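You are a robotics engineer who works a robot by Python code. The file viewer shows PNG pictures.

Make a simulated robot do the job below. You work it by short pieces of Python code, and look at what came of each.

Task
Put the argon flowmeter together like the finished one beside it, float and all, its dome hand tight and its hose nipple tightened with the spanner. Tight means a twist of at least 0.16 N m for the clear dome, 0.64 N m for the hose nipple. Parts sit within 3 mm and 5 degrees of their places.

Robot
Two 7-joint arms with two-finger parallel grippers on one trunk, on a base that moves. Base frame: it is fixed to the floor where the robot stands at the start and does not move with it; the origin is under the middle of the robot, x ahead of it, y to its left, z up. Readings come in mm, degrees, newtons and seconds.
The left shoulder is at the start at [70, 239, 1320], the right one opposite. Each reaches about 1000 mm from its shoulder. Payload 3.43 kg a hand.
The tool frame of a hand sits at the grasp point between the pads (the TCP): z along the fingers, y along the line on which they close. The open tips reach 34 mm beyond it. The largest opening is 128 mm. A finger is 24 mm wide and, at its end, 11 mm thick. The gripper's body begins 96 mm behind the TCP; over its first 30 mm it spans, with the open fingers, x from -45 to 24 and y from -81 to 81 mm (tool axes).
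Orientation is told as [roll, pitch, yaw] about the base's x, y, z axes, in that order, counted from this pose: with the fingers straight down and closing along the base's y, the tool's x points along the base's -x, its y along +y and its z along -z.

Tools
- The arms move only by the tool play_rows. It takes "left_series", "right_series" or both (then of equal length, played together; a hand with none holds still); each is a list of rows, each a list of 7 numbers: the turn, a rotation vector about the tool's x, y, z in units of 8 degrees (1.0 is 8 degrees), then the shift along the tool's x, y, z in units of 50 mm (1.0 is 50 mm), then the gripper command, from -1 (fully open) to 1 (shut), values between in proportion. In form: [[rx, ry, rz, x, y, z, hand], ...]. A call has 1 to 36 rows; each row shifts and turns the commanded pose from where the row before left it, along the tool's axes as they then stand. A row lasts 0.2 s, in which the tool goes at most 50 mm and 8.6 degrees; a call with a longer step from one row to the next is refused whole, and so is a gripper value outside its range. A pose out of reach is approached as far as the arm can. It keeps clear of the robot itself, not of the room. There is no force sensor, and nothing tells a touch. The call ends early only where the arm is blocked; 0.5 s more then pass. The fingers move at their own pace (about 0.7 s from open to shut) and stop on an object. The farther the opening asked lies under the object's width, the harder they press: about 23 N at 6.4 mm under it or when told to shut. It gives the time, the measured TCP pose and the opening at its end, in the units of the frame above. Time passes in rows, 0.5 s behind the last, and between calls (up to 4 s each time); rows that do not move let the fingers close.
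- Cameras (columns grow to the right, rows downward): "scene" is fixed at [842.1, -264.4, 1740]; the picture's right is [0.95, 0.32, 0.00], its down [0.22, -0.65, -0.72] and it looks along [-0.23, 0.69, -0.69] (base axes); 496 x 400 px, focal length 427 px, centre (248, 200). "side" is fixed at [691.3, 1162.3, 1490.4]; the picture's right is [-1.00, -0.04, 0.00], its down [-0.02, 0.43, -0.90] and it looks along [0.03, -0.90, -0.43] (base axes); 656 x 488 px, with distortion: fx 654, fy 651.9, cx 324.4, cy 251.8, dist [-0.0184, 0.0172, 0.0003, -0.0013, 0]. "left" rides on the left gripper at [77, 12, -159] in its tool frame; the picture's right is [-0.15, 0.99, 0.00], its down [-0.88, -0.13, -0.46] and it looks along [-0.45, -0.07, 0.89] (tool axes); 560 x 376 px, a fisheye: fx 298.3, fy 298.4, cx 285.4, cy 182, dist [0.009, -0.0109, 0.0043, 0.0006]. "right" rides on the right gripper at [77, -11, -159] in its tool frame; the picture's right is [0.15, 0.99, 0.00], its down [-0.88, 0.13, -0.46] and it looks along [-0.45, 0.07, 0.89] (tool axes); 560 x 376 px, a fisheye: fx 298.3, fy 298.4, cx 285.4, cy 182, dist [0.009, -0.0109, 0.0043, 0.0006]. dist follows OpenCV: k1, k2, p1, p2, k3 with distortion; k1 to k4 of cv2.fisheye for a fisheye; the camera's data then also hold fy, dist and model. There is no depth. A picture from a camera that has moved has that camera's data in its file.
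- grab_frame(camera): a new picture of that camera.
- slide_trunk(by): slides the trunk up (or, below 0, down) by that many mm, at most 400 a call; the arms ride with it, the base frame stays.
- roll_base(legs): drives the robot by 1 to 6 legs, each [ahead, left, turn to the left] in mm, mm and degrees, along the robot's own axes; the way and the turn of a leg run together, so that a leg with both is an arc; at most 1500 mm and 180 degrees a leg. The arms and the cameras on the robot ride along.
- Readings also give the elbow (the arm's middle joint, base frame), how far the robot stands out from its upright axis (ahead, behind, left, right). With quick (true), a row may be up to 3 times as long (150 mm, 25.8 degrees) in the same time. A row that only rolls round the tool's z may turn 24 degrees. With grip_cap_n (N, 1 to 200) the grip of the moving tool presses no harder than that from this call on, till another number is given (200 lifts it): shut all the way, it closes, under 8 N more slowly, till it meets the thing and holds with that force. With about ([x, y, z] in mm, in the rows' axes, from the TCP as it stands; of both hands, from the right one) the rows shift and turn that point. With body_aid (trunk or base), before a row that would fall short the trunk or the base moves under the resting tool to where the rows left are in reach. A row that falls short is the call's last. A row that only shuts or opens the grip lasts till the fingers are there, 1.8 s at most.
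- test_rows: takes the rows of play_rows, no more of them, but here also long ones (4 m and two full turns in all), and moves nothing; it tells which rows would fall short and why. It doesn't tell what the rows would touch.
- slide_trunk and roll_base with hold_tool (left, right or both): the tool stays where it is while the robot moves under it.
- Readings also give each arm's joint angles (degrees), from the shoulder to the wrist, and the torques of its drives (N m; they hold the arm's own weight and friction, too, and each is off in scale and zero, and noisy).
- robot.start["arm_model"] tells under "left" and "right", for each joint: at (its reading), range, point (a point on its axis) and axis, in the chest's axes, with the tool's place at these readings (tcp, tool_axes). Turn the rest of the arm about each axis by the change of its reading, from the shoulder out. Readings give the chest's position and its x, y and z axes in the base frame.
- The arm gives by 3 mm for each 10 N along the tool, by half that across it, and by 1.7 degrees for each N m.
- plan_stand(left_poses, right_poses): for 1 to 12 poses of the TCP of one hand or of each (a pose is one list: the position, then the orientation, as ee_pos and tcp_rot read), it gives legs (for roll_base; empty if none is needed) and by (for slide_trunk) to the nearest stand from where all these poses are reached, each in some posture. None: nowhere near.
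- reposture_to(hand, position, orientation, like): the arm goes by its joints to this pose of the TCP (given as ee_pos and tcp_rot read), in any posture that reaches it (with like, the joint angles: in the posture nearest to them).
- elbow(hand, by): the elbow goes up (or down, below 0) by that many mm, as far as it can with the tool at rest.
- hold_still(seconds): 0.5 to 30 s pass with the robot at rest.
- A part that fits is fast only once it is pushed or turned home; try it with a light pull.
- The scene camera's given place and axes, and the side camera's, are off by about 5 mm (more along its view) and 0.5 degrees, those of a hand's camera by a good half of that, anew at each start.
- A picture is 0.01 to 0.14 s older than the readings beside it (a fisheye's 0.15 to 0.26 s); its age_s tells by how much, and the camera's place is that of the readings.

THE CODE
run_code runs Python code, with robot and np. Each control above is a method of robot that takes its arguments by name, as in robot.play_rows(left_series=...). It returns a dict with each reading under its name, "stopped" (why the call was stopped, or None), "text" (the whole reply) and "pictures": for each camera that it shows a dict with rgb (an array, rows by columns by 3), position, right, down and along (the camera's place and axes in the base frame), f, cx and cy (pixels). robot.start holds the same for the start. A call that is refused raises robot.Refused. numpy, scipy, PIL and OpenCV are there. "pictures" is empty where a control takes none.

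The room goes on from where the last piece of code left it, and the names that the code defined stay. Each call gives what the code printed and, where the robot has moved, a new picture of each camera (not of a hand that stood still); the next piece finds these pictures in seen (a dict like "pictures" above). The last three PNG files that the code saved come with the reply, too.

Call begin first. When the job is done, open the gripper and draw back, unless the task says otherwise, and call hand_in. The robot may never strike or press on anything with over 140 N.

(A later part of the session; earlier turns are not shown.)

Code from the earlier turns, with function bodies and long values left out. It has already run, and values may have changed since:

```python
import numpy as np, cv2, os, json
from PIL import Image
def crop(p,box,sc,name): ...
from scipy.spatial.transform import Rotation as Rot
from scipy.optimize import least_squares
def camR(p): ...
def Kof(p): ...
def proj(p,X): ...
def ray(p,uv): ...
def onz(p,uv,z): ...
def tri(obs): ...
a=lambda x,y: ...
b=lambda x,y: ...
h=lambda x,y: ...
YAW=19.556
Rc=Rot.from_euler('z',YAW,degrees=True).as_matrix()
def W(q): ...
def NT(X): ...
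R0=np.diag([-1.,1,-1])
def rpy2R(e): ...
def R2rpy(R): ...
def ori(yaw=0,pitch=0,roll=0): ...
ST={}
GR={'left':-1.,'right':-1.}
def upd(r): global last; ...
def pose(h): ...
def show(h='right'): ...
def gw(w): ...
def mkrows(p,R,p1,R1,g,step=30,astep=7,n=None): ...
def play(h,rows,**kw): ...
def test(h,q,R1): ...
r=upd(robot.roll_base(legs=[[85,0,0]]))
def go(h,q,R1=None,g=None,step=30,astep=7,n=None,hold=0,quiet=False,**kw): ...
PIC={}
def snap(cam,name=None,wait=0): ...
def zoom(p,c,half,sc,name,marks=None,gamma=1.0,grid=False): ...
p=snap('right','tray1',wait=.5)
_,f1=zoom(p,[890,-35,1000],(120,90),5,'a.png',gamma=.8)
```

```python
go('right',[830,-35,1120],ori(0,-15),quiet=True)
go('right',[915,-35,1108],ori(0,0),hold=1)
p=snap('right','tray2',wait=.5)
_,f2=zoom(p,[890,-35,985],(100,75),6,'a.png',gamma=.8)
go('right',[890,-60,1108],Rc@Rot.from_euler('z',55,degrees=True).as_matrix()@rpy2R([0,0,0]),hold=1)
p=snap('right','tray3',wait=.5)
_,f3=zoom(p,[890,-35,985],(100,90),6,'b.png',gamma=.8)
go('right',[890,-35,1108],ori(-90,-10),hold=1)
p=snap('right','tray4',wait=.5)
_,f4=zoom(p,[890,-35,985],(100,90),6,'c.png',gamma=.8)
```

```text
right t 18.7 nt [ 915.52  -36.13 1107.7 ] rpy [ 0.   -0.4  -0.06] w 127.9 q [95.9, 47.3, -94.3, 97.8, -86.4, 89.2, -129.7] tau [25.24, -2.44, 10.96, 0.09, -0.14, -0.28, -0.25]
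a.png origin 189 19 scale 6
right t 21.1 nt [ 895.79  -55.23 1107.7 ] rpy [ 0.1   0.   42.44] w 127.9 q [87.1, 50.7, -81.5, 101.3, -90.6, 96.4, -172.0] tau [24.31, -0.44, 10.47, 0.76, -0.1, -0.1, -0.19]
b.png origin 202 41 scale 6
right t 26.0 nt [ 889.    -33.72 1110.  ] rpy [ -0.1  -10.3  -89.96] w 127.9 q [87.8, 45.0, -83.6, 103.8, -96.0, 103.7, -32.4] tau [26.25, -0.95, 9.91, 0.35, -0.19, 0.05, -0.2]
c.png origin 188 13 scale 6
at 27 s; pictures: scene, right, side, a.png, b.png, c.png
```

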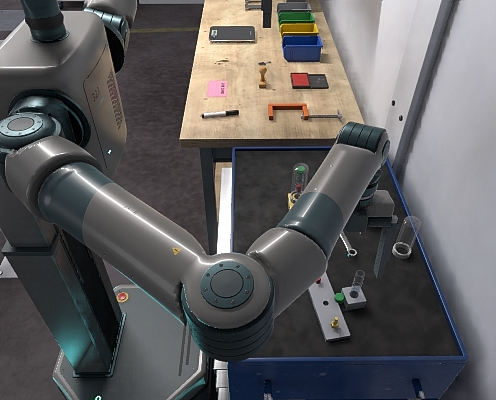

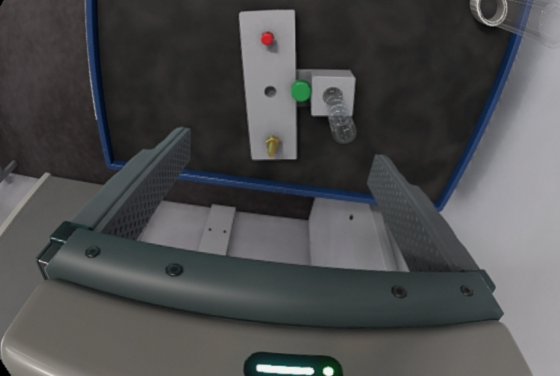

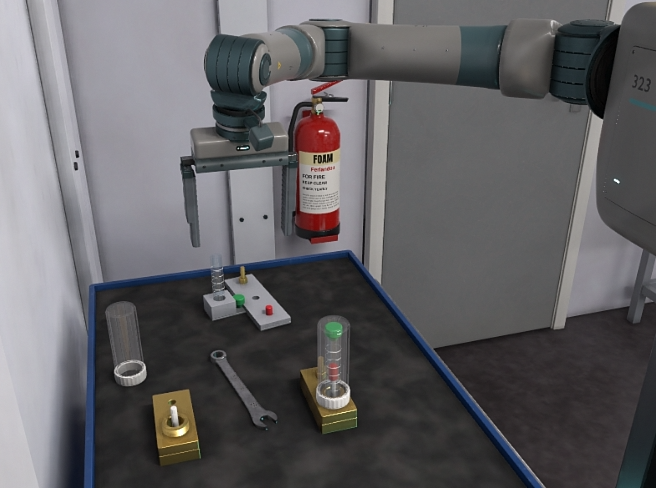

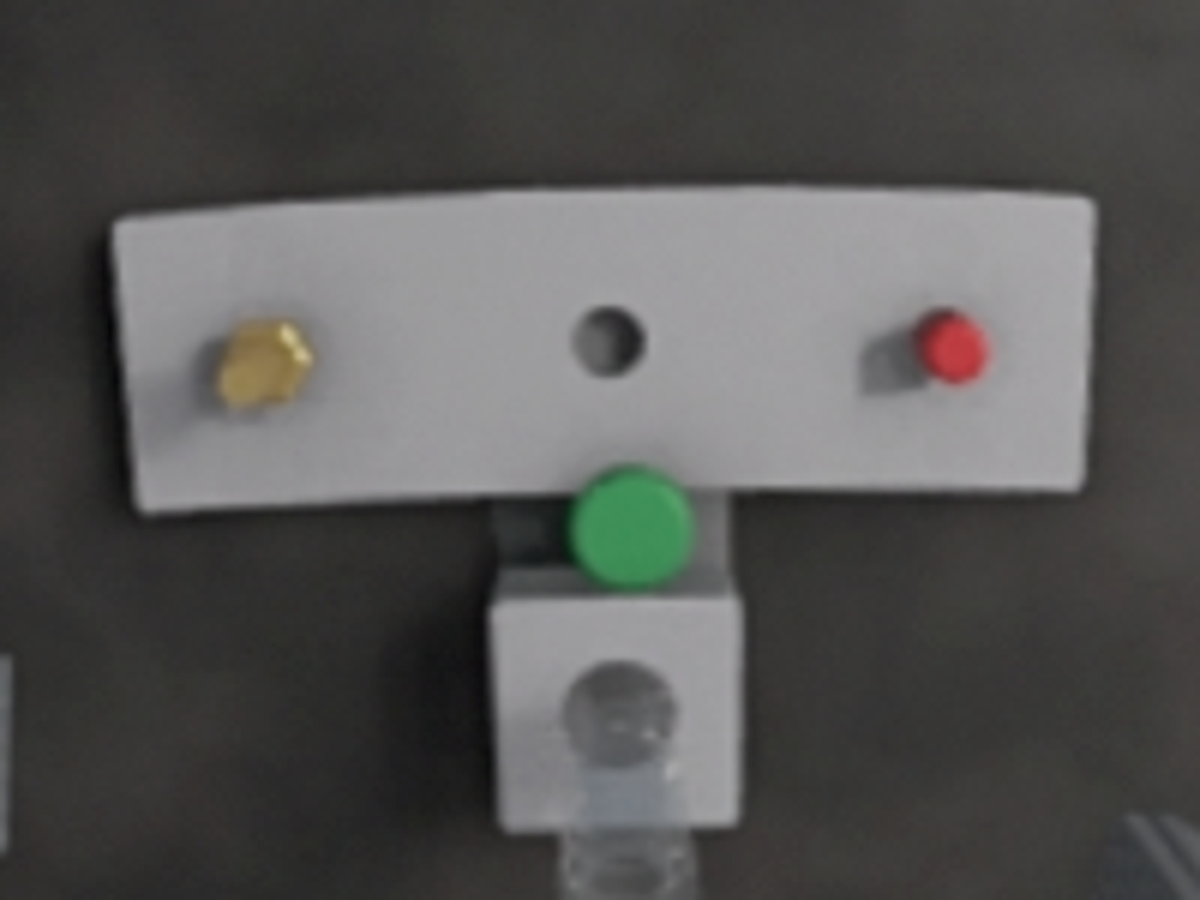

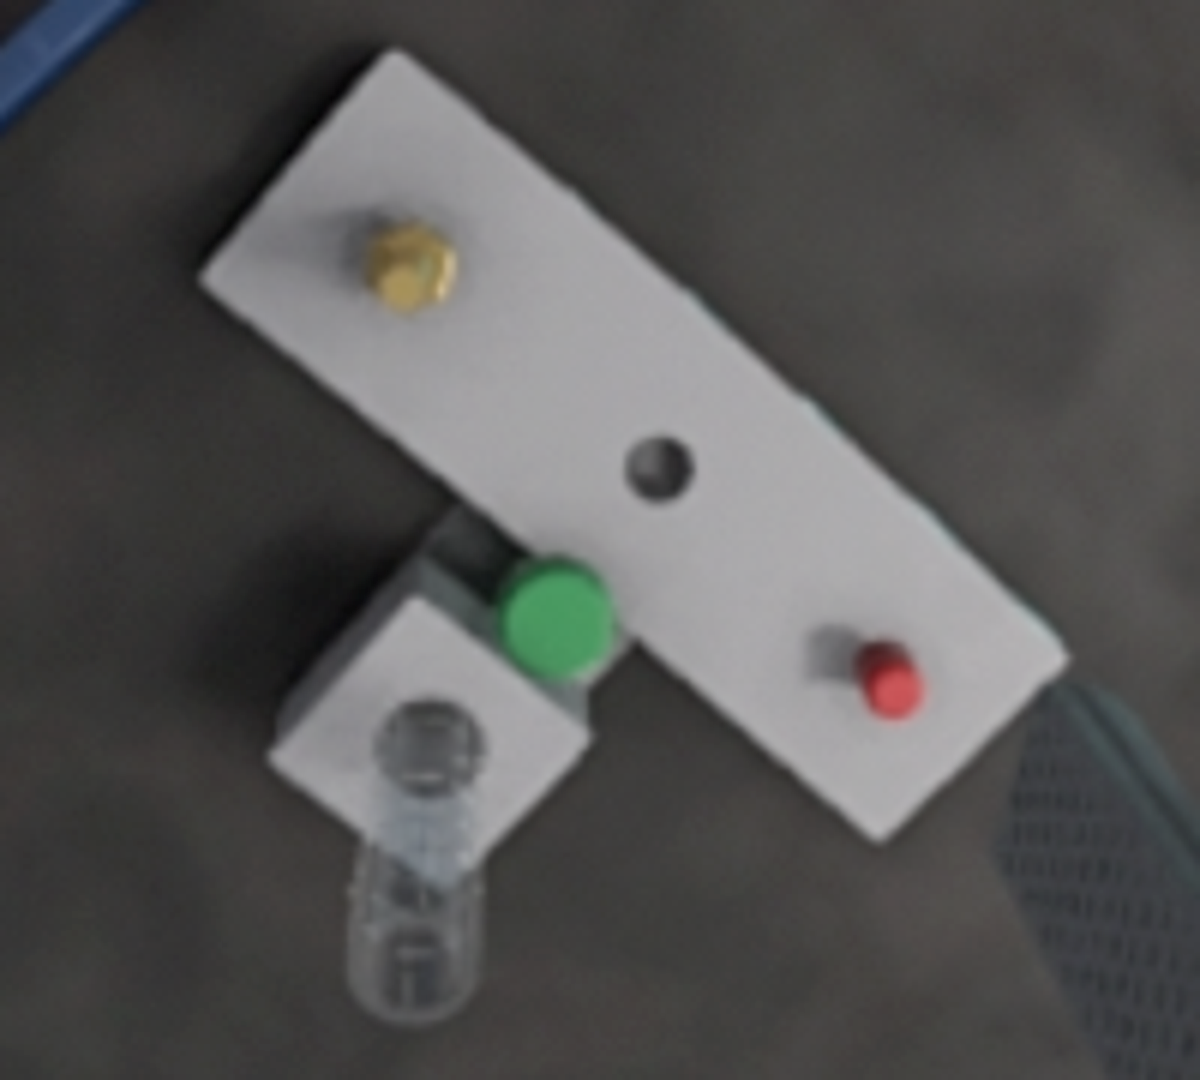

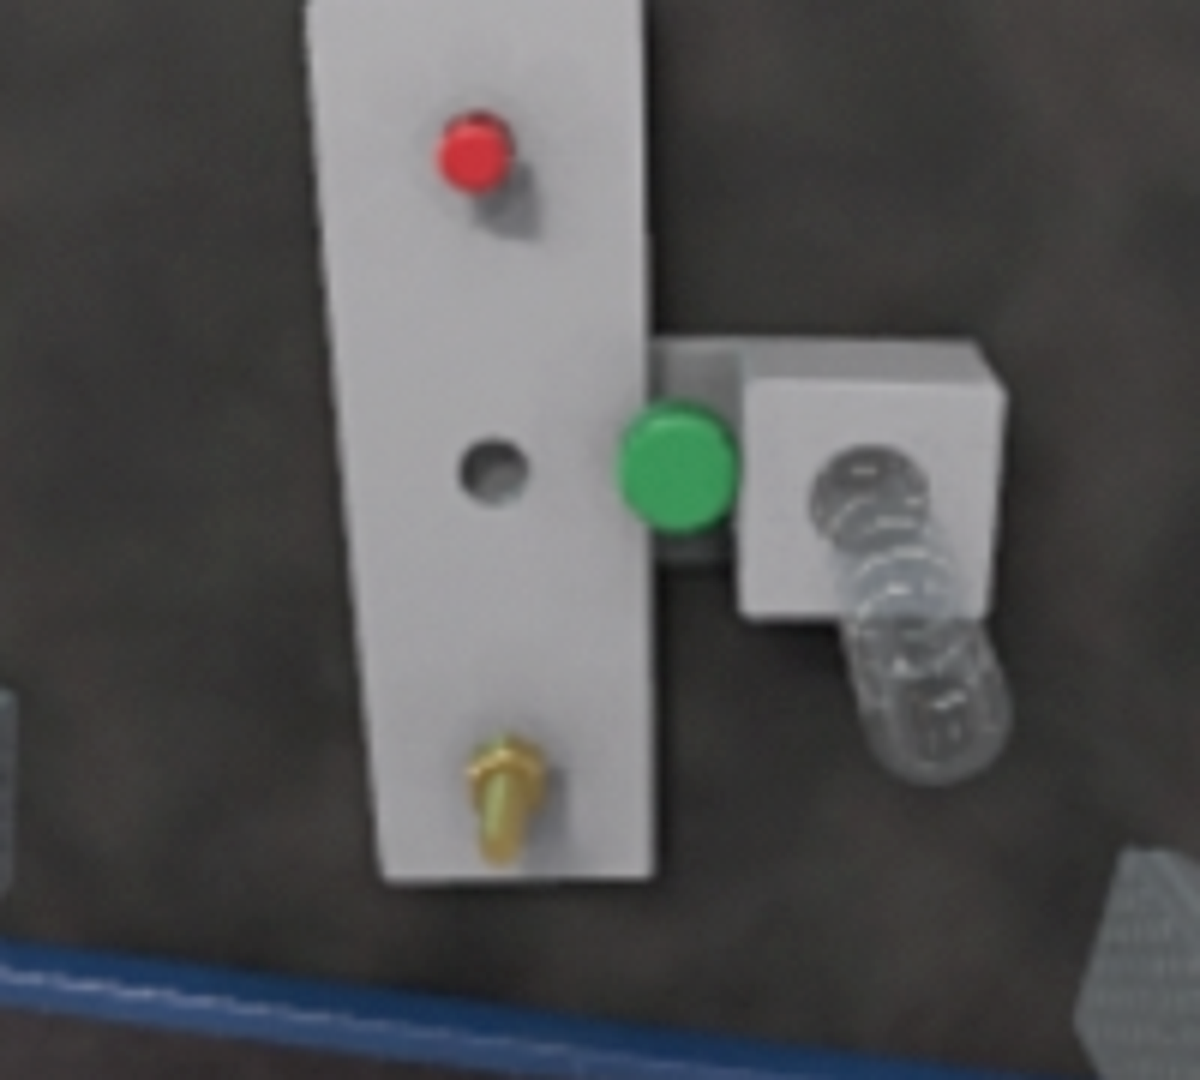

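```python
go('right',[850,-35,1108],ori(-180+1,0),hold=1)
p=snap('right','tray5',wait=.5)
_,f5=zoom(p,[890,-35,985],(100,90),6,'a.png',gamma=.8)
go('right',[868,10,1108],ori(-90,-25),hold=1,quiet=True)
go('right',[868,-15,1045],ori(-90,-25),hold=1)
p=snap('right','tray6',wait=.5)
_,f6=zoom(p,[890,-35,1000],(100,90),6,'b.png',gamma=.8)
```

```text
right t 29.7 nt [ 851.11  -35.22 1107.5 ] rpy [  -0.1     0.1  -178.86] w 127.9 q [88.1, 52.8, -83.4, 110.9, -89.3, 95.0, 56.8] tau [23.05, -0.05, 10.96, 0.03, 0.13, -0.13, -0.24]
a.png origin 193 -6 scale 6
right t 35.1 nt [ 868.59   -1.85 1075.5 ] rpy [  9.2  -25.6  -92.46] w 127.9 q [99.2, 36.1, -109.8, 111.7, -102.9, 96.5, -14.4] tau [-6.07, 6.11, -11.98, -1.72, 5.71, -2.58, -1.11]
b.png origin 196 41 scale 6
at 36 s; pictures: scene, right, left, side, a.png, b.png
```

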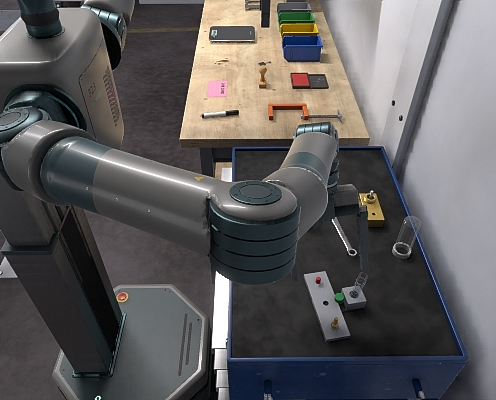

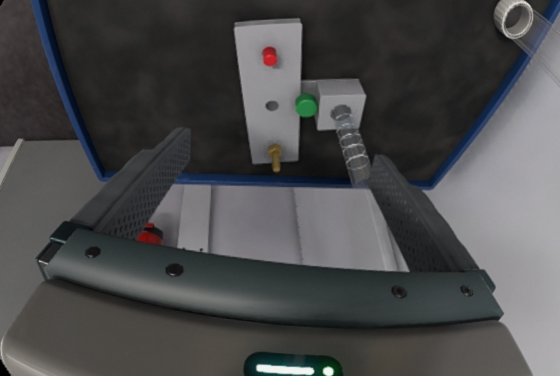

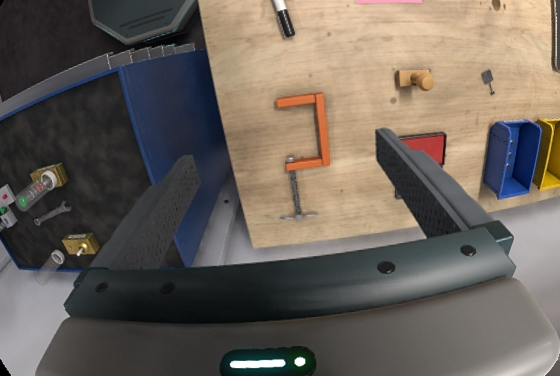

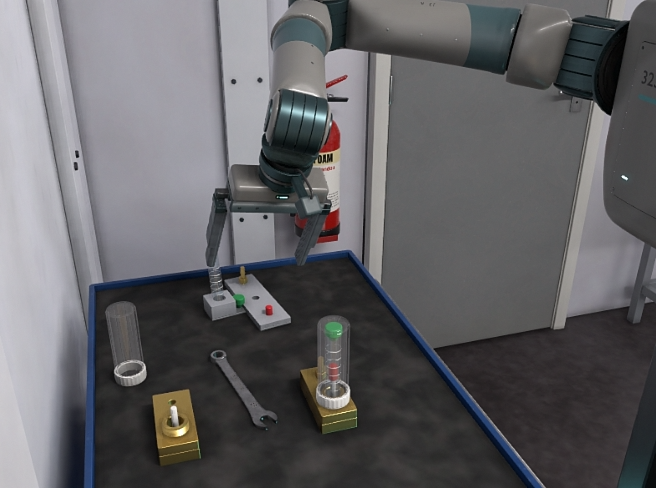

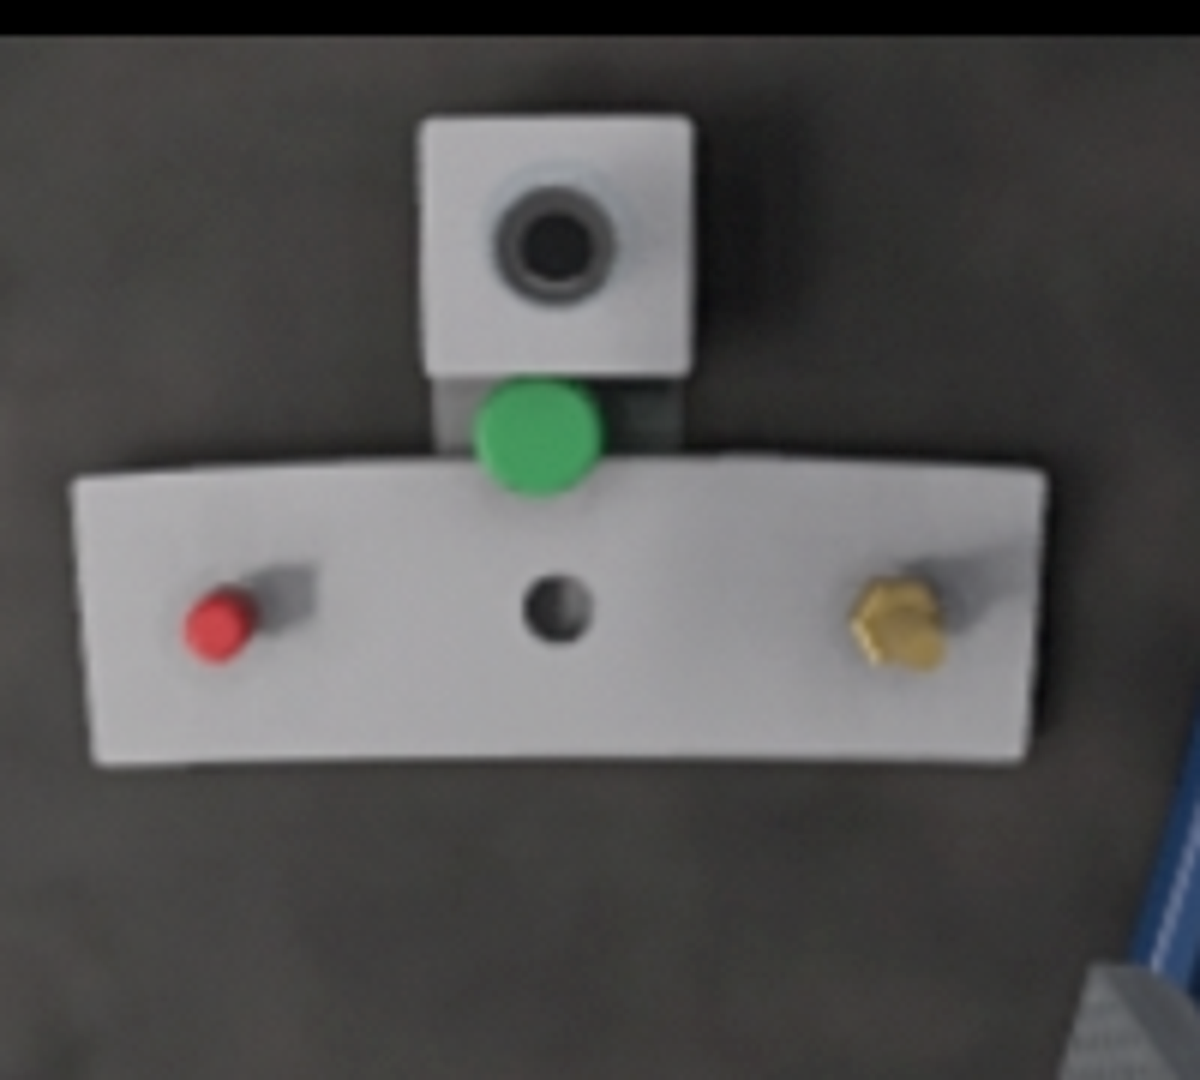

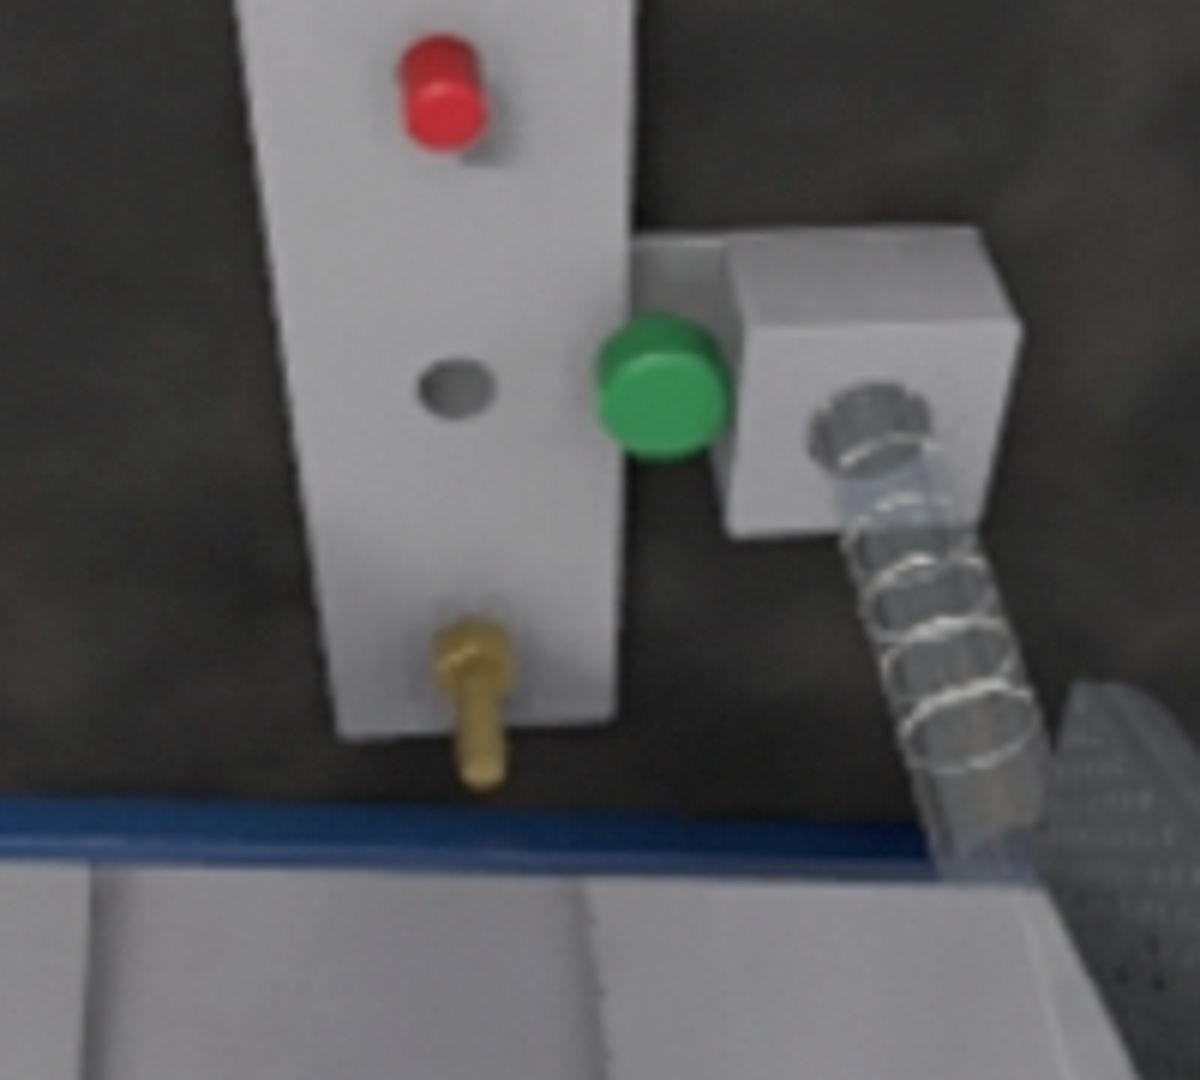

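```python
p,R=pose('right')
d=R.T@W([0,22,70])
r=play('right',[[0,0,0,*(d/3/50),-1]]*3+[[0,0,0,0,0,0,-1]])
print(r['text'])
show()
p=snap('side','sd2');zoom(p,(245,295),(60,50),9,'a.png')
p=snap('right','tray7');zoom(p,[900,-35,1000],(100,90),6,'b.png',gamma=.8)
```

```text
time_s: 37.1
left_ee_pos: [465.6, 1001.0, 1286.6]
left_tcp_rot: [-0.2, 0.1, 19.4]
left_grip_width: 128.3
left_joint angles: [-15.5, 116.8, 21.9, 101.5, 116.1, -89.0, 20.1]
left_joint torques: [13.2, 24.18, 8.57, -2.17, -0.23, -0.18, -0.02]
left_elbow: [123.4, 968.5, 1516.3]
right_ee_pos: [827.5, 298.5, 1117.5]
right_tcp_rot: [0.0, -25.1, -70.4]
right_grip_width: 127.9
right_joint angles: [102.0, 33.6, -106.3, 104.8, -91.7, 101.6, -21.0]
right_joint torques: [27.31, -1.93, 10.19, -0.8, -0.05, 0.29, -0.19]
right_elbow: [748.5, 61.1, 1395.0]
right joints allow a turn about the tool's z of: [190.0, -150.0]
trunk travel left (down, up): [-808.0, 132.0]
robot x, y, heading: [183.5, 334.6, 19.5]
stands out: [673.0, 299.0, 700.0, 526.0]
chest position: [188.6, 341.2, 1327.4]
chest axes: [[0.9428, 0.3334, -0.004], [-0.3334, 0.9428, -0.0007], [0.0036, 0.002, 1.0]]
right t 37.1 nt [ 879.68    4.29 1117.5 ] rpy [  0.   -25.1  -89.96] w 127.9 q [102.0, 33.6, -106.3, 104.8, -91.7, 101.6, -21.0] tau [27.31, -1.93, 10.19, -0.8, -0.05, 0.29, -0.19]
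a.png origin 185 245 scale 9
b.png origin 207 23 scale 6
at 37 s; pictures: scene, right, left, side, a.png, b.png
```

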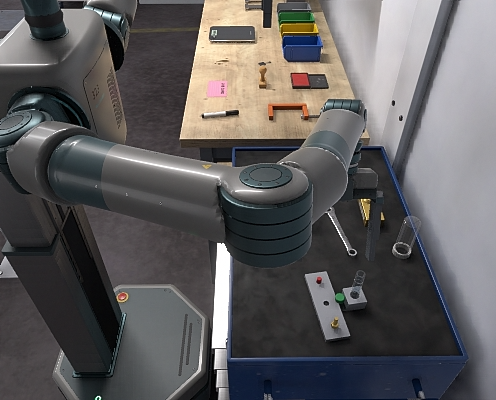

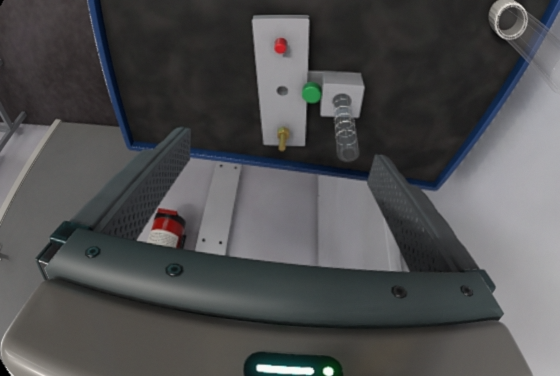

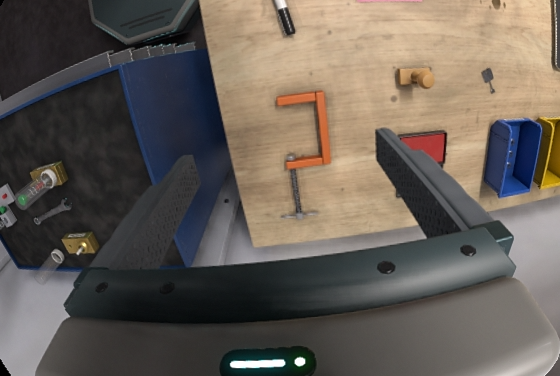

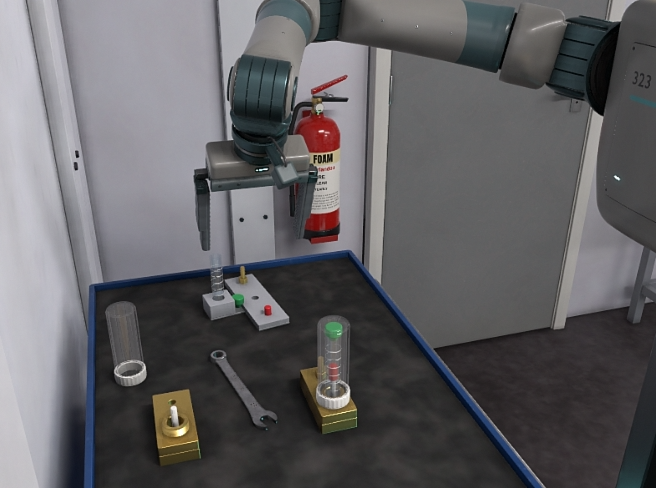

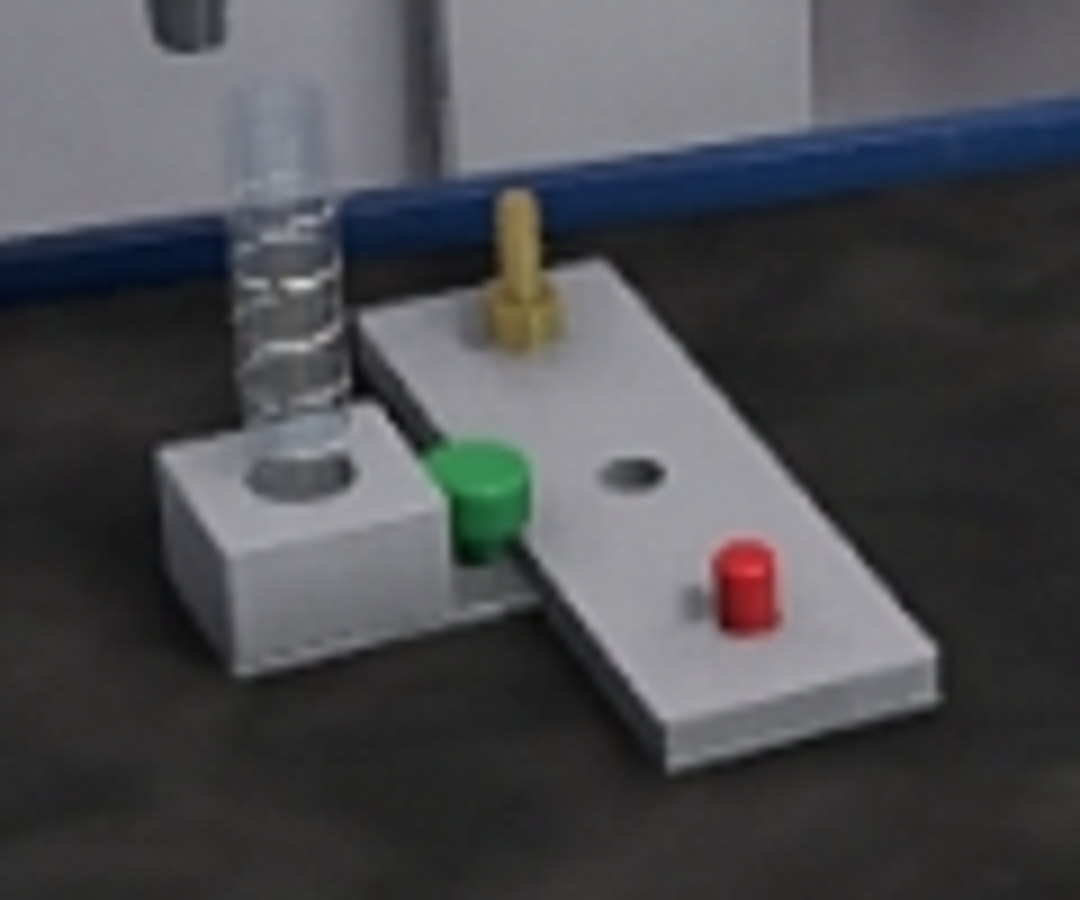

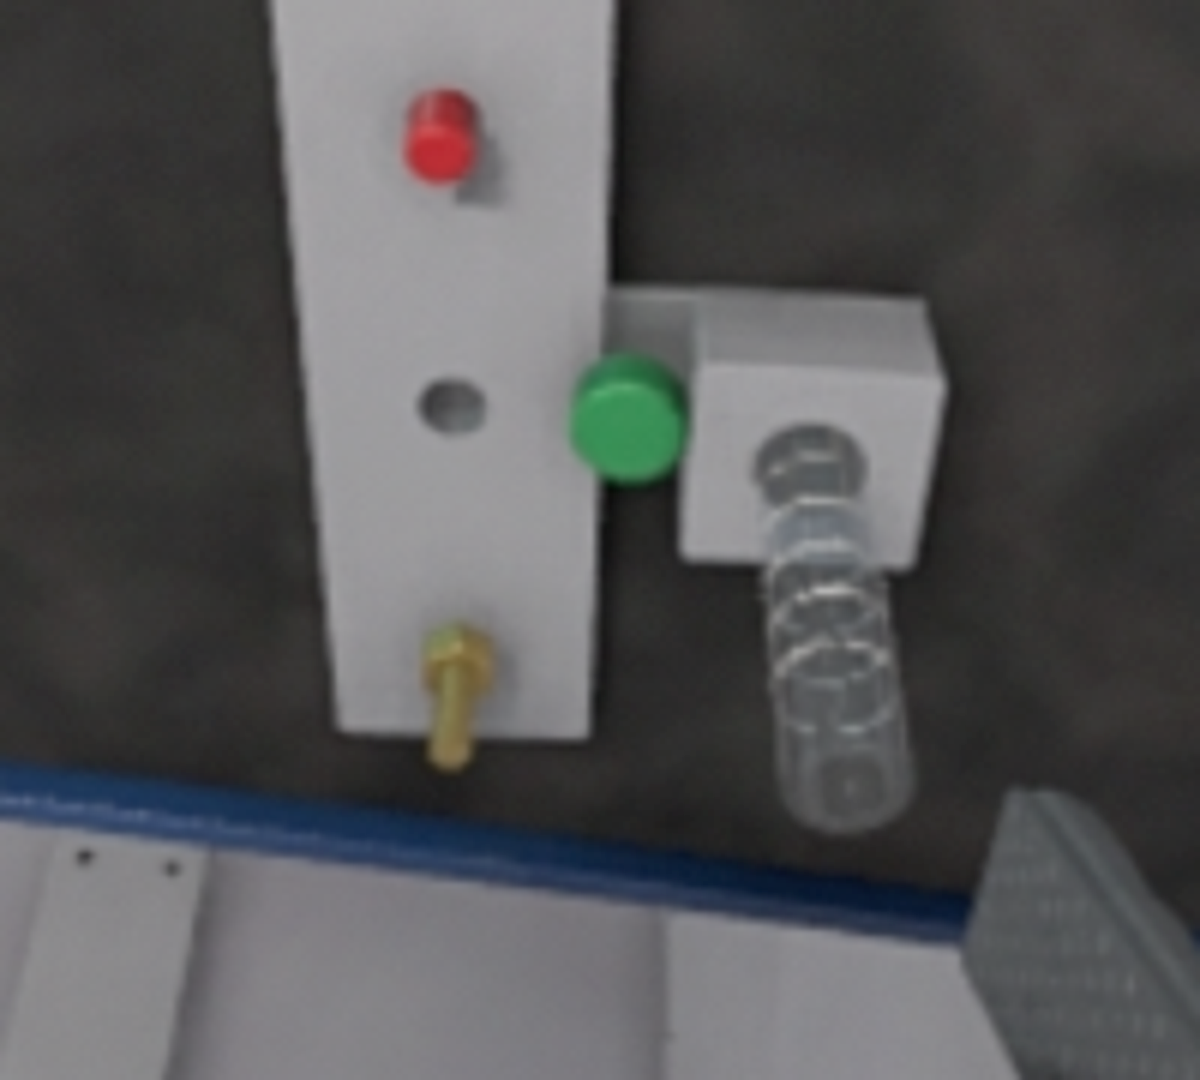

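```python
OBS={}
def addobs(view,f,d):
    for k,v in d.items(): OBS.setdefault(k,{})[view]=np.array(f(*v))
addobs('tray1',f1,dict(P4=(110,146),P1=(1153,149),P3=(186,361),hole=(625,254),flo=(977,313),gr=(647,425),nip=(247,389),B1=(746,486),B2=(744,621),B3=(535,618),B4=(513,483),th=(635,555)))
addobs('tray2',f2,dict(P4=(112,219),P1=(1096,198),P2=(1083,490),P3=(139,515),hole=(609,342),flo=(957,351),gr=(633,530),nip=(243,383),B1=(743,596),B2=(739,827),B3=(500,833),B4=(490,600),th=(621,714)))
addobs('tray3',f3,dict(P4=(396,46),P1=(1070,658),P2=(879,843),P3=(198,278),hole=(660,468),flo=(894,692),gr=(558,625),nip=(403,288),B1=(593,737),B2=(447,890),B3=(267,758),B4=(414,595),th=(431,748)))
addobs('tray4',f4,dict(P4=(383,883),P3=(655,879),hole=(494,471),flo=(474,159),gr=(678,473),nip=(499,846),B1=(748,380),B2=(1006,383),B3=(988,617),B4=(741,619),th=(870,497)))
addobs('tray5',f5,dict(P2=(70,480),P3=(1048,470),P4=(1026,762),P1=(95,767),hole=(558,608),flo=(216,632),gr=(539,438),nip=(921,648),B2=(420,118),B3=(694,116),B4=(691,375),B1=(426,377),th=(555,246)))
for v in ['tray1','tray2','tray3','tray4','tray5']:
    p=PIC[v];P,R=p['tcp']; print(v,R.T@(p['position']-P),(R.T@camR(p)).ravel().round(4).tolist())
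```

```text
tray1 [  75.92   -8.92 -157.4 ] [0.1481, -0.8804, -0.4506, 0.989, 0.1316, 0.068, -0.0006, -0.4557, 0.8902]
tray2 [  75.8   -10.67 -160.63] [0.1472, -0.8817, -0.4482, 0.9891, 0.13, 0.0691, -0.0027, -0.4535, 0.8912]
tray3 [  75.36  -10.31 -160.11] [0.1471, -0.8807, -0.4503, 0.9891, 0.1316, 0.0658, 0.0014, -0.4551, 0.8904]
tray4 [  79.64   -9.09 -158.38] [0.1453, -0.8811, -0.45, 0.9894, 0.1305, 0.0639, 0.0025, -0.4546, 0.8907]
tray5 [  78.58  -12.17 -158.28] [0.1454, -0.88, -0.4521, 0.9894, 0.1302, 0.0648, 0.0019, -0.4567, 0.8896]
at 37 s; pictures: none, as the robot has not moved
```

```python
CAM0={'right':(np.array([77,-11,-159.]),np.array([[0.1466,-0.8808,-0.4502],[0.9892,0.1308,0.0663],[0.0005,-0.4551,0.8904]]))}
def camfix(p,x,mode='cam',dx=None):
    q=dict(p)
    if mode=='cam': C=p['position'];Rm=camR(p)
    else:
        P,R=p['tcp'];C=P+R@CAM0['right'][0];Rm=R@CAM0['right'][1]
    C=C+Rm@x[:3];Rm=Rm@Rot.from_rotvec(np.radians(x[3:6])).as_matrix()
    if dx is not None: C=C+dx[:3];Rm=Rot.from_rotvec(np.radians(dx[3:])).as_matrix()@Rm
    q['position']=C;q['right'],q['down'],q['along']=Rm.T
    return q
def BA(keys,mode='cam',sp=0.0,sr=0.0,verbose=True):
    views=sorted({v for k in keys for v in OBS[k]})
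    X0=np.array([tri([(PIC[v],uv) for v,uv in OBS[k].items()])[0] for k in keys])
    nv=len(views)*6 if sp else 0
    def res(z,raw=False):
        x=z[:6];D=z[6:6+nv].reshape(-1,6);X=z[6+nv:].reshape(-1,3);out=[]
        for i,v in enumerate(views):
            c=camfix(PIC[v],x,mode,D[i] if sp else None)
            idx=[j for j,k in enumerate(keys) if v in OBS[k]]
            out.append((proj(c,X[idx])-np.array([OBS[keys[j]][v] for j in idx])).ravel()/0.3)
        if raw: return out
        out+=[x[:3]/3,x[3:]/.3]
        if sp: out+=[(D[:,:3]/sp).ravel(),(D[:,3:]/sr).ravel()]
        return np.concatenate(out)
    z=least_squares(res,np.r_[np.zeros(6+nv),X0.ravel()]).x
    o=res(z,True)
    print(mode,'x',z[:6],'rms px',[round(float(np.sqrt(np.mean(a**2))*.3),2) for a in o])
    if sp and verbose:
        for v,d in zip(views,z[6:6+nv].reshape(-1,6)): print(' ',v,NT(d[:3]),NT(d[3:]))
    X={k:NT(x) for k,x in zip(keys,z[6+nv:].reshape(-1,3))}
    return z[:6],X,dict(zip(views,z[6:6+nv].reshape(-1,6)))
keys=list(OBS)
x,X,_=BA(keys,'cam');x2,X2,_=BA(keys,'tcp')
x,X,_=BA(keys,'cam',1,.1);x2,X2,_=BA(keys,'tcp',1,.1)
for k in keys: print(k,X[k],X2[k])
```

```text
cam x [ 1.07 -6.02  7.83 -0.85  0.34  0.15] rms px [0.42, 0.36, 0.32, 0.65, 0.4]
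tcp x [ 2.99 -1.25  4.02 -0.25  0.03 -0.16] rms px [0.27, 0.29, 0.38, 0.32, 0.27]
cam x [ 1.96  1.29  0.83 -0.    0.17  0.  ] rms px [0.2, 0.16, 0.25, 0.21, 0.18]
  tray1 [-0.33  0.09 -0.08] [-0.    0.04 -0.06]
  tray2 [ 0.14  0.57 -0.77] [ 0.04  0.01 -0.02]
  tray3 [-0.17 -0.25  0.52] [-0.   -0.03  0.08]
  tray4 [ 0.09 -0.85  0.47] [-0.04 -0.02  0.  ]
  tray5 [ 0.28  0.44 -0.14] [-0.   -0.01 -0.  ]
tcp x [ 2.08  0.83  2.11  0.05  0.18 -0.05] rms px [0.19, 0.16, 0.26, 0.21, 0.18]
  tray1 [ 0.35  0.52 -0.65] [-0.01  0.04 -0.01]
  tray2 [-0.16  0.01  0.46] [ 0.02  0.02 -0.02]
  tray3 [-0.13 -0.27  1.33] [ 0.01 -0.04  0.1 ]
  tray4 [ 0.07 -0.48 -0.36] [-0.   -0.02 -0.02]
  tray5 [-0.14  0.23 -0.78] [-0.01  0.01 -0.04]
P4 [ 863.73 -116.02  973.02] [ 862.73 -117.5   972.81]
P1 [836.23  41.48 972.58] [835.22  39.26 972.42]
P3 [ 913.77 -107.89  971.5 ] [ 912.55 -109.39  971.25]
hole [874.73 -32.9  971.67] [873.58 -34.73 971.48]
flo [865.31  21.09 983.55] [864.12  19.   983.36]
gr [903.52 -24.83 981.84] [902.22 -26.67 981.59]
nip [ 884.31  -86.98 1001.53] [ 883.15  -88.53 1001.28]
B1 [910.77  -6.25 986.24] [909.41  -8.17 985.96]
B2 [950.11   0.82 986.74] [948.61  -1.08 986.36]
B3 [957.2  -38.97 987.11] [955.72 -40.7  986.74]
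B4 [917.48 -45.95 986.97] [916.14 -47.68 986.69]
th [933.66 -22.25 986.49] [932.25 -24.07 986.17]
P2 [885.45  50.39 972.09] [884.18  48.11 971.95]
at 37 s; pictures: none, as the robot has not moved
```

```python
OBJ={'fin':('c',840,258,23,1105),'finbody':('b',840,236,25,52,1025),'tube':('c',934,-24,11,1063),'dome':('c',1071,105,23,1069),
'pin':('c',1026,258,4,1019),'boss':('c',1026,258,17,998),'body':('b',1025,236,24,50,987),'nip':('c',884,-88,8,1003),'block':('b',934,-24,23,23,987),
'plate':('b',875,-34,38,85,972),'flo':('c',866,20,6,984),'green':('c',904,-25,10,982),'mat':('b',897,172,230,335,960)}
def gpts(w):
    P=[]
    for sg in(1,-1):
        for z in np.linspace(-96,34,27):
            th=11 if z>0 else 17
            for x in(-12,-6,0,6,12):
                for y in(w/2,w/2+th/2,w/2+th): P.append([x,sg*y,z])
    for x in np.linspace(-45,24,8):
        for y in np.linspace(-81,81,15):
            for z in(-96,-126,-160): P.append([x,y,z])
    for x in(50,77,100):
        for y in(-35,0,35):
            for z in(-140,-180): P.append([x,y,z])
    return np.array(P,float)
def clear(p,R,w,ign=()):
    Q=(gpts(w)@R.T+p)@Rc; best=(1135-Q[:,0].max(),'wall')
    for k,o in OBJ.items():
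        if k in ign: continue
        if o[0]=='c': dr=np.hypot(Q[:,0]-o[1],Q[:,1]-o[2])-o[3]
        else:
            ax=np.abs(Q[:,0]-o[1])-o[3];ay=np.abs(Q[:,1]-o[2])-o[4]; dr=np.where((ax>0)&(ay>0),np.hypot(ax,ay),np.maximum(ax,ay))
        dz=Q[:,2]-o[-1]
        d=np.where((dr>0)&(dz>0),np.hypot(dr,dz),np.maximum(dr,dz)).min()
        if d<best[0]: best=(d,k)
    return best
def guard(h,p,R,p1,R1,g,ign=(),mn=3):
    rv=Rot.from_matrix(R.T@R1).as_rotvec(); n=int(max(np.linalg.norm(p1-p)/4,np.degrees(np.linalg.norm(rv))/3,1))+1
    ws={ST[h+'_grip_width']}|({(1-g)*64} if g!=GR[h] else set())
    best=min(clear(p+(p1-p)*u,R@Rot.from_rotvec(rv*u).as_matrix(),w,ign) for u in np.linspace(0,1,n) for w in ws)
    if best[0]<mn: raise Exception('guard: clearance %.1f to %s'%best)
    return best
def go(h,q,R1=None,g=None,step=30,astep=7,n=None,hold=0,quiet=False,ign=(),mn=3,**kw):
    p,R=pose(h)
    if R1 is None: R1=R
    if g is None: g=GR[h]
    b=guard(h,p,R,W(q),R1,g,ign,mn)
    rows=mkrows(p,R,W(q),R1,g,step,astep,n)+[[0,0,0,0,0,0,g]]*hold
    r=play(h,rows,**kw)
    if not quiet: show(h); print('  clear %.1f %s'%b)
    return r
go('right',[930,100,1170],ori(-45,0),quiet=True)
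go('right',[1020,225,1140],ori(0,0),quiet=True)
go('right',[1025,236,1050],ori(0,0),hold=1)
p=snap('right','body1',wait=.5);_,f1=zoom(p,[1025,236,990],(90,60),7,'a.png',gamma=.9)
go('right',[1020,236,1075],ori(0,0),quiet=True)
go('right',[1020,240,1075],ori(-90,0),quiet=True)
go('right',[1025,240,1040],ori(-90,0),hold=1)
p=snap('right','body2',wait=.5);_,f2=zoom(p,[1025,236,990],(80,80),7,'b.png',gamma=.9)
```

```text
right t 42.5 nt [1023.77  236.35 1051.3 ] rpy [-0.    0.2   0.04] w 127.9 q [89.7, 8.0, -94.5, 60.0, -88.1, 85.7, -128.1] tau [31.88, -0.49, 8.95, -0.09, -0.03, -0.39, -0.23]
  clear 30.8 boss
a.png origin 193 82 scale 7
right t 48.0 nt [1024.71  242.59 1040.4 ] rpy [  0.2    0.   -90.06] w 127.9 q [89.3, 7.4, -96.4, 59.6, -87.7, 83.7, -37.8] tau [31.78, -0.96, 8.69, -0.42, -0.08, -0.29, -0.23]
  clear 29.0 wall
b.png origin 204 75 scale 7
at 49 s; pictures: scene, right, side, a.png, b.png
```

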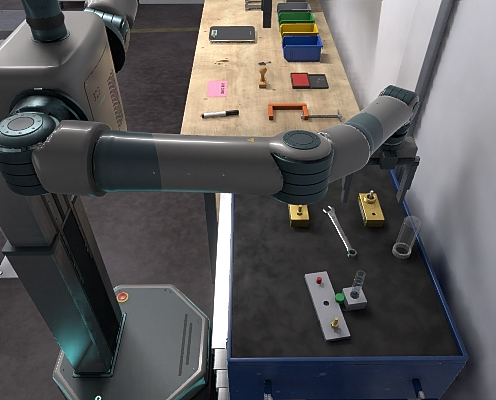

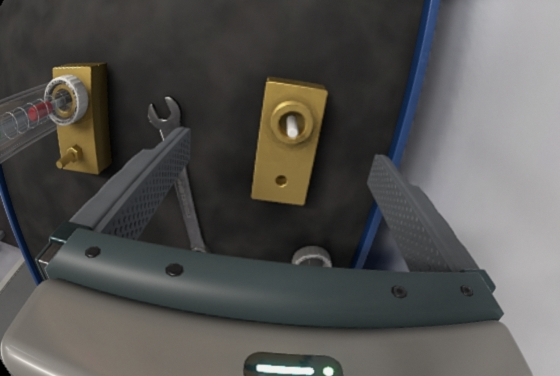

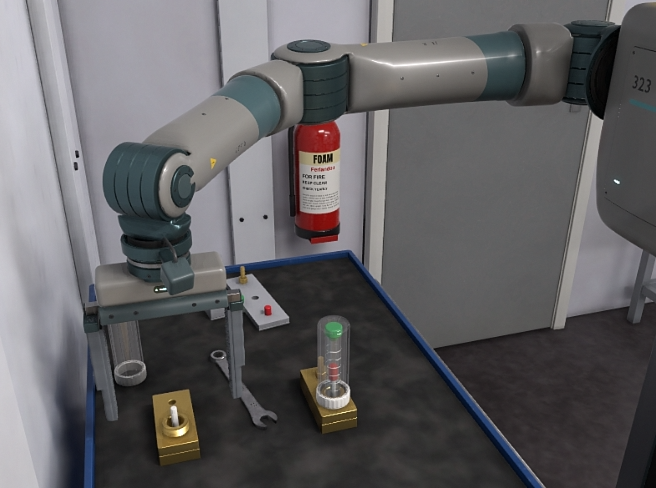

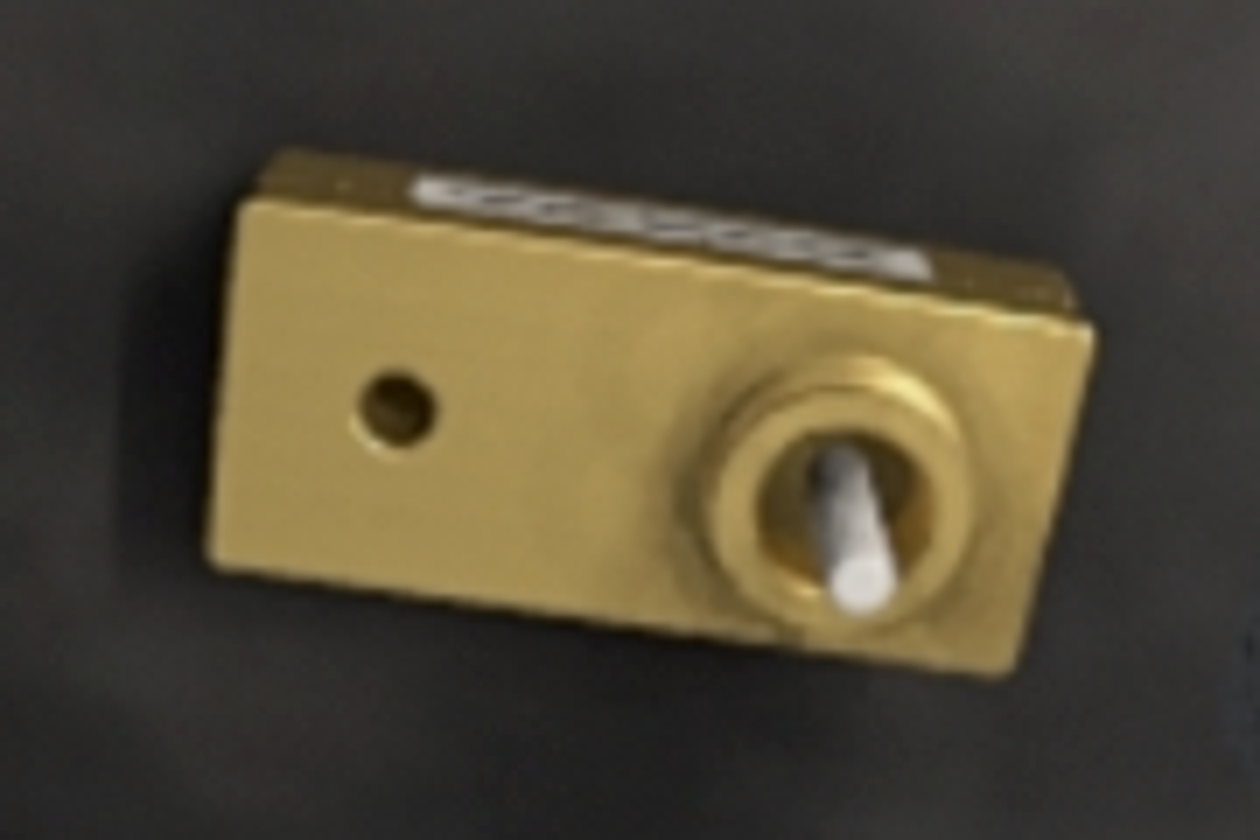

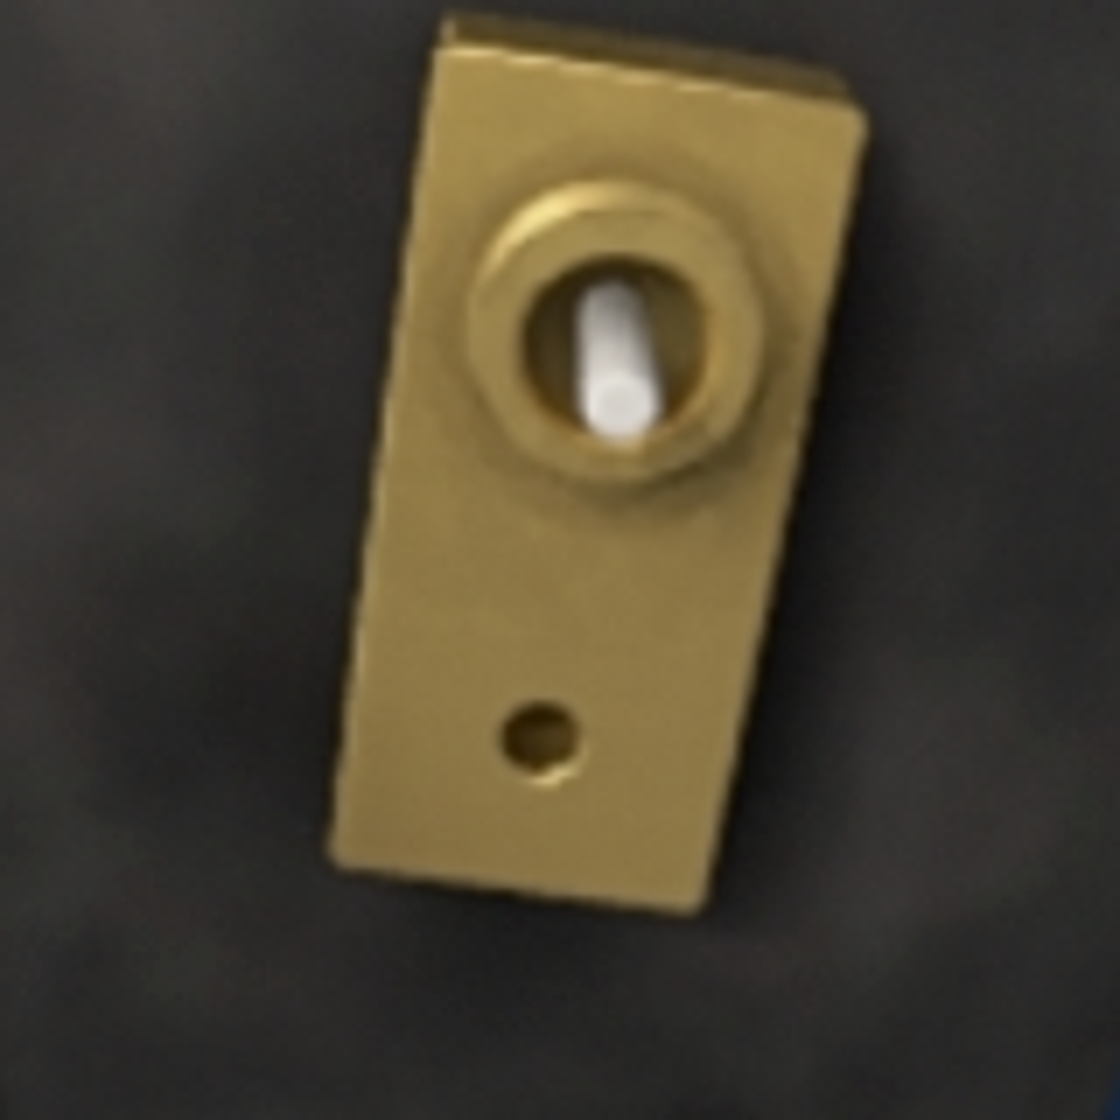

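```python
addobs('body1',f1,dict(C4=(240,198),C1=(1099,324),C2=(1016,681),C3=(205,568),port=(395,411),pin=(861,582),sock=(845,516)))
addobs('body2',f2,dict(C1=(436,44),C2=(869,107),C3=(705,917),C4=(328,864),port=(543,744),pin=(622,410),sock=(619,350)))
go('right',[1000,236,1075],ori(-90,0),quiet=True)
go('right',[995,236,1065],ori(-179,0),hold=1)
p=snap('right','body3',wait=.5);_,f3=zoom(p,[1025,236,990],(90,60),7,'a.png',gamma=.9)
go('right',[1000,220,1075],ori(-90,0),quiet=True)
go('right',[1020,215,1075],ori(30,0),hold=1)
p=snap('right','body4',wait=.5);_,f4=zoom(p,[1025,236,990],(80,70),7,'b.png',gamma=.9)
go('right',[975,170,1085],ori(0,0),hold=1)
p=snap('right','sp1',wait=.5);_,f5=zoom(p,[935,180,965],(120,60),6,'c.png',gamma=.8)
```

```text
right t 52.8 nt [ 993.3   235.71 1064.3 ] rpy [   0.      0.   -178.86] w 127.9 q [93.4, 11.2, -98.5, 69.7, -84.4, 83.6, 56.7] tau [31.99, -1.01, 9.51, -0.13, 0.1, -0.33, -0.17]
  clear 32.9 wall
a.png origin 203 43 scale 7
right t 60.5 nt [1021.29  217.71 1076.1 ] rpy [ 0.1   0.   30.14] w 127.9 q [91.1, 11.0, -92.8, 63.1, -87.8, 87.8, -158.0] tau [31.83, -1.07, 8.93, 0.4, -0.07, -0.31, -0.34]
  clear 18.2 dome
b.png origin 220 78 scale 7
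right t 62.8 nt [ 976.79  169.52 1084.6 ] rpy [ 0.1  -0.1  -0.36] w 127.9 q [93.2, 20.8, -94.6, 79.8, -86.6, 86.8, -121.0] tau [30.07, -0.26, 10.33, 0.08, 0.09, -0.22, -0.3]
  clear 16.6 dome
c.png origin 183 21 scale 6
at 63 s; pictures: scene, right, side, a.png, b.png, c.png
```

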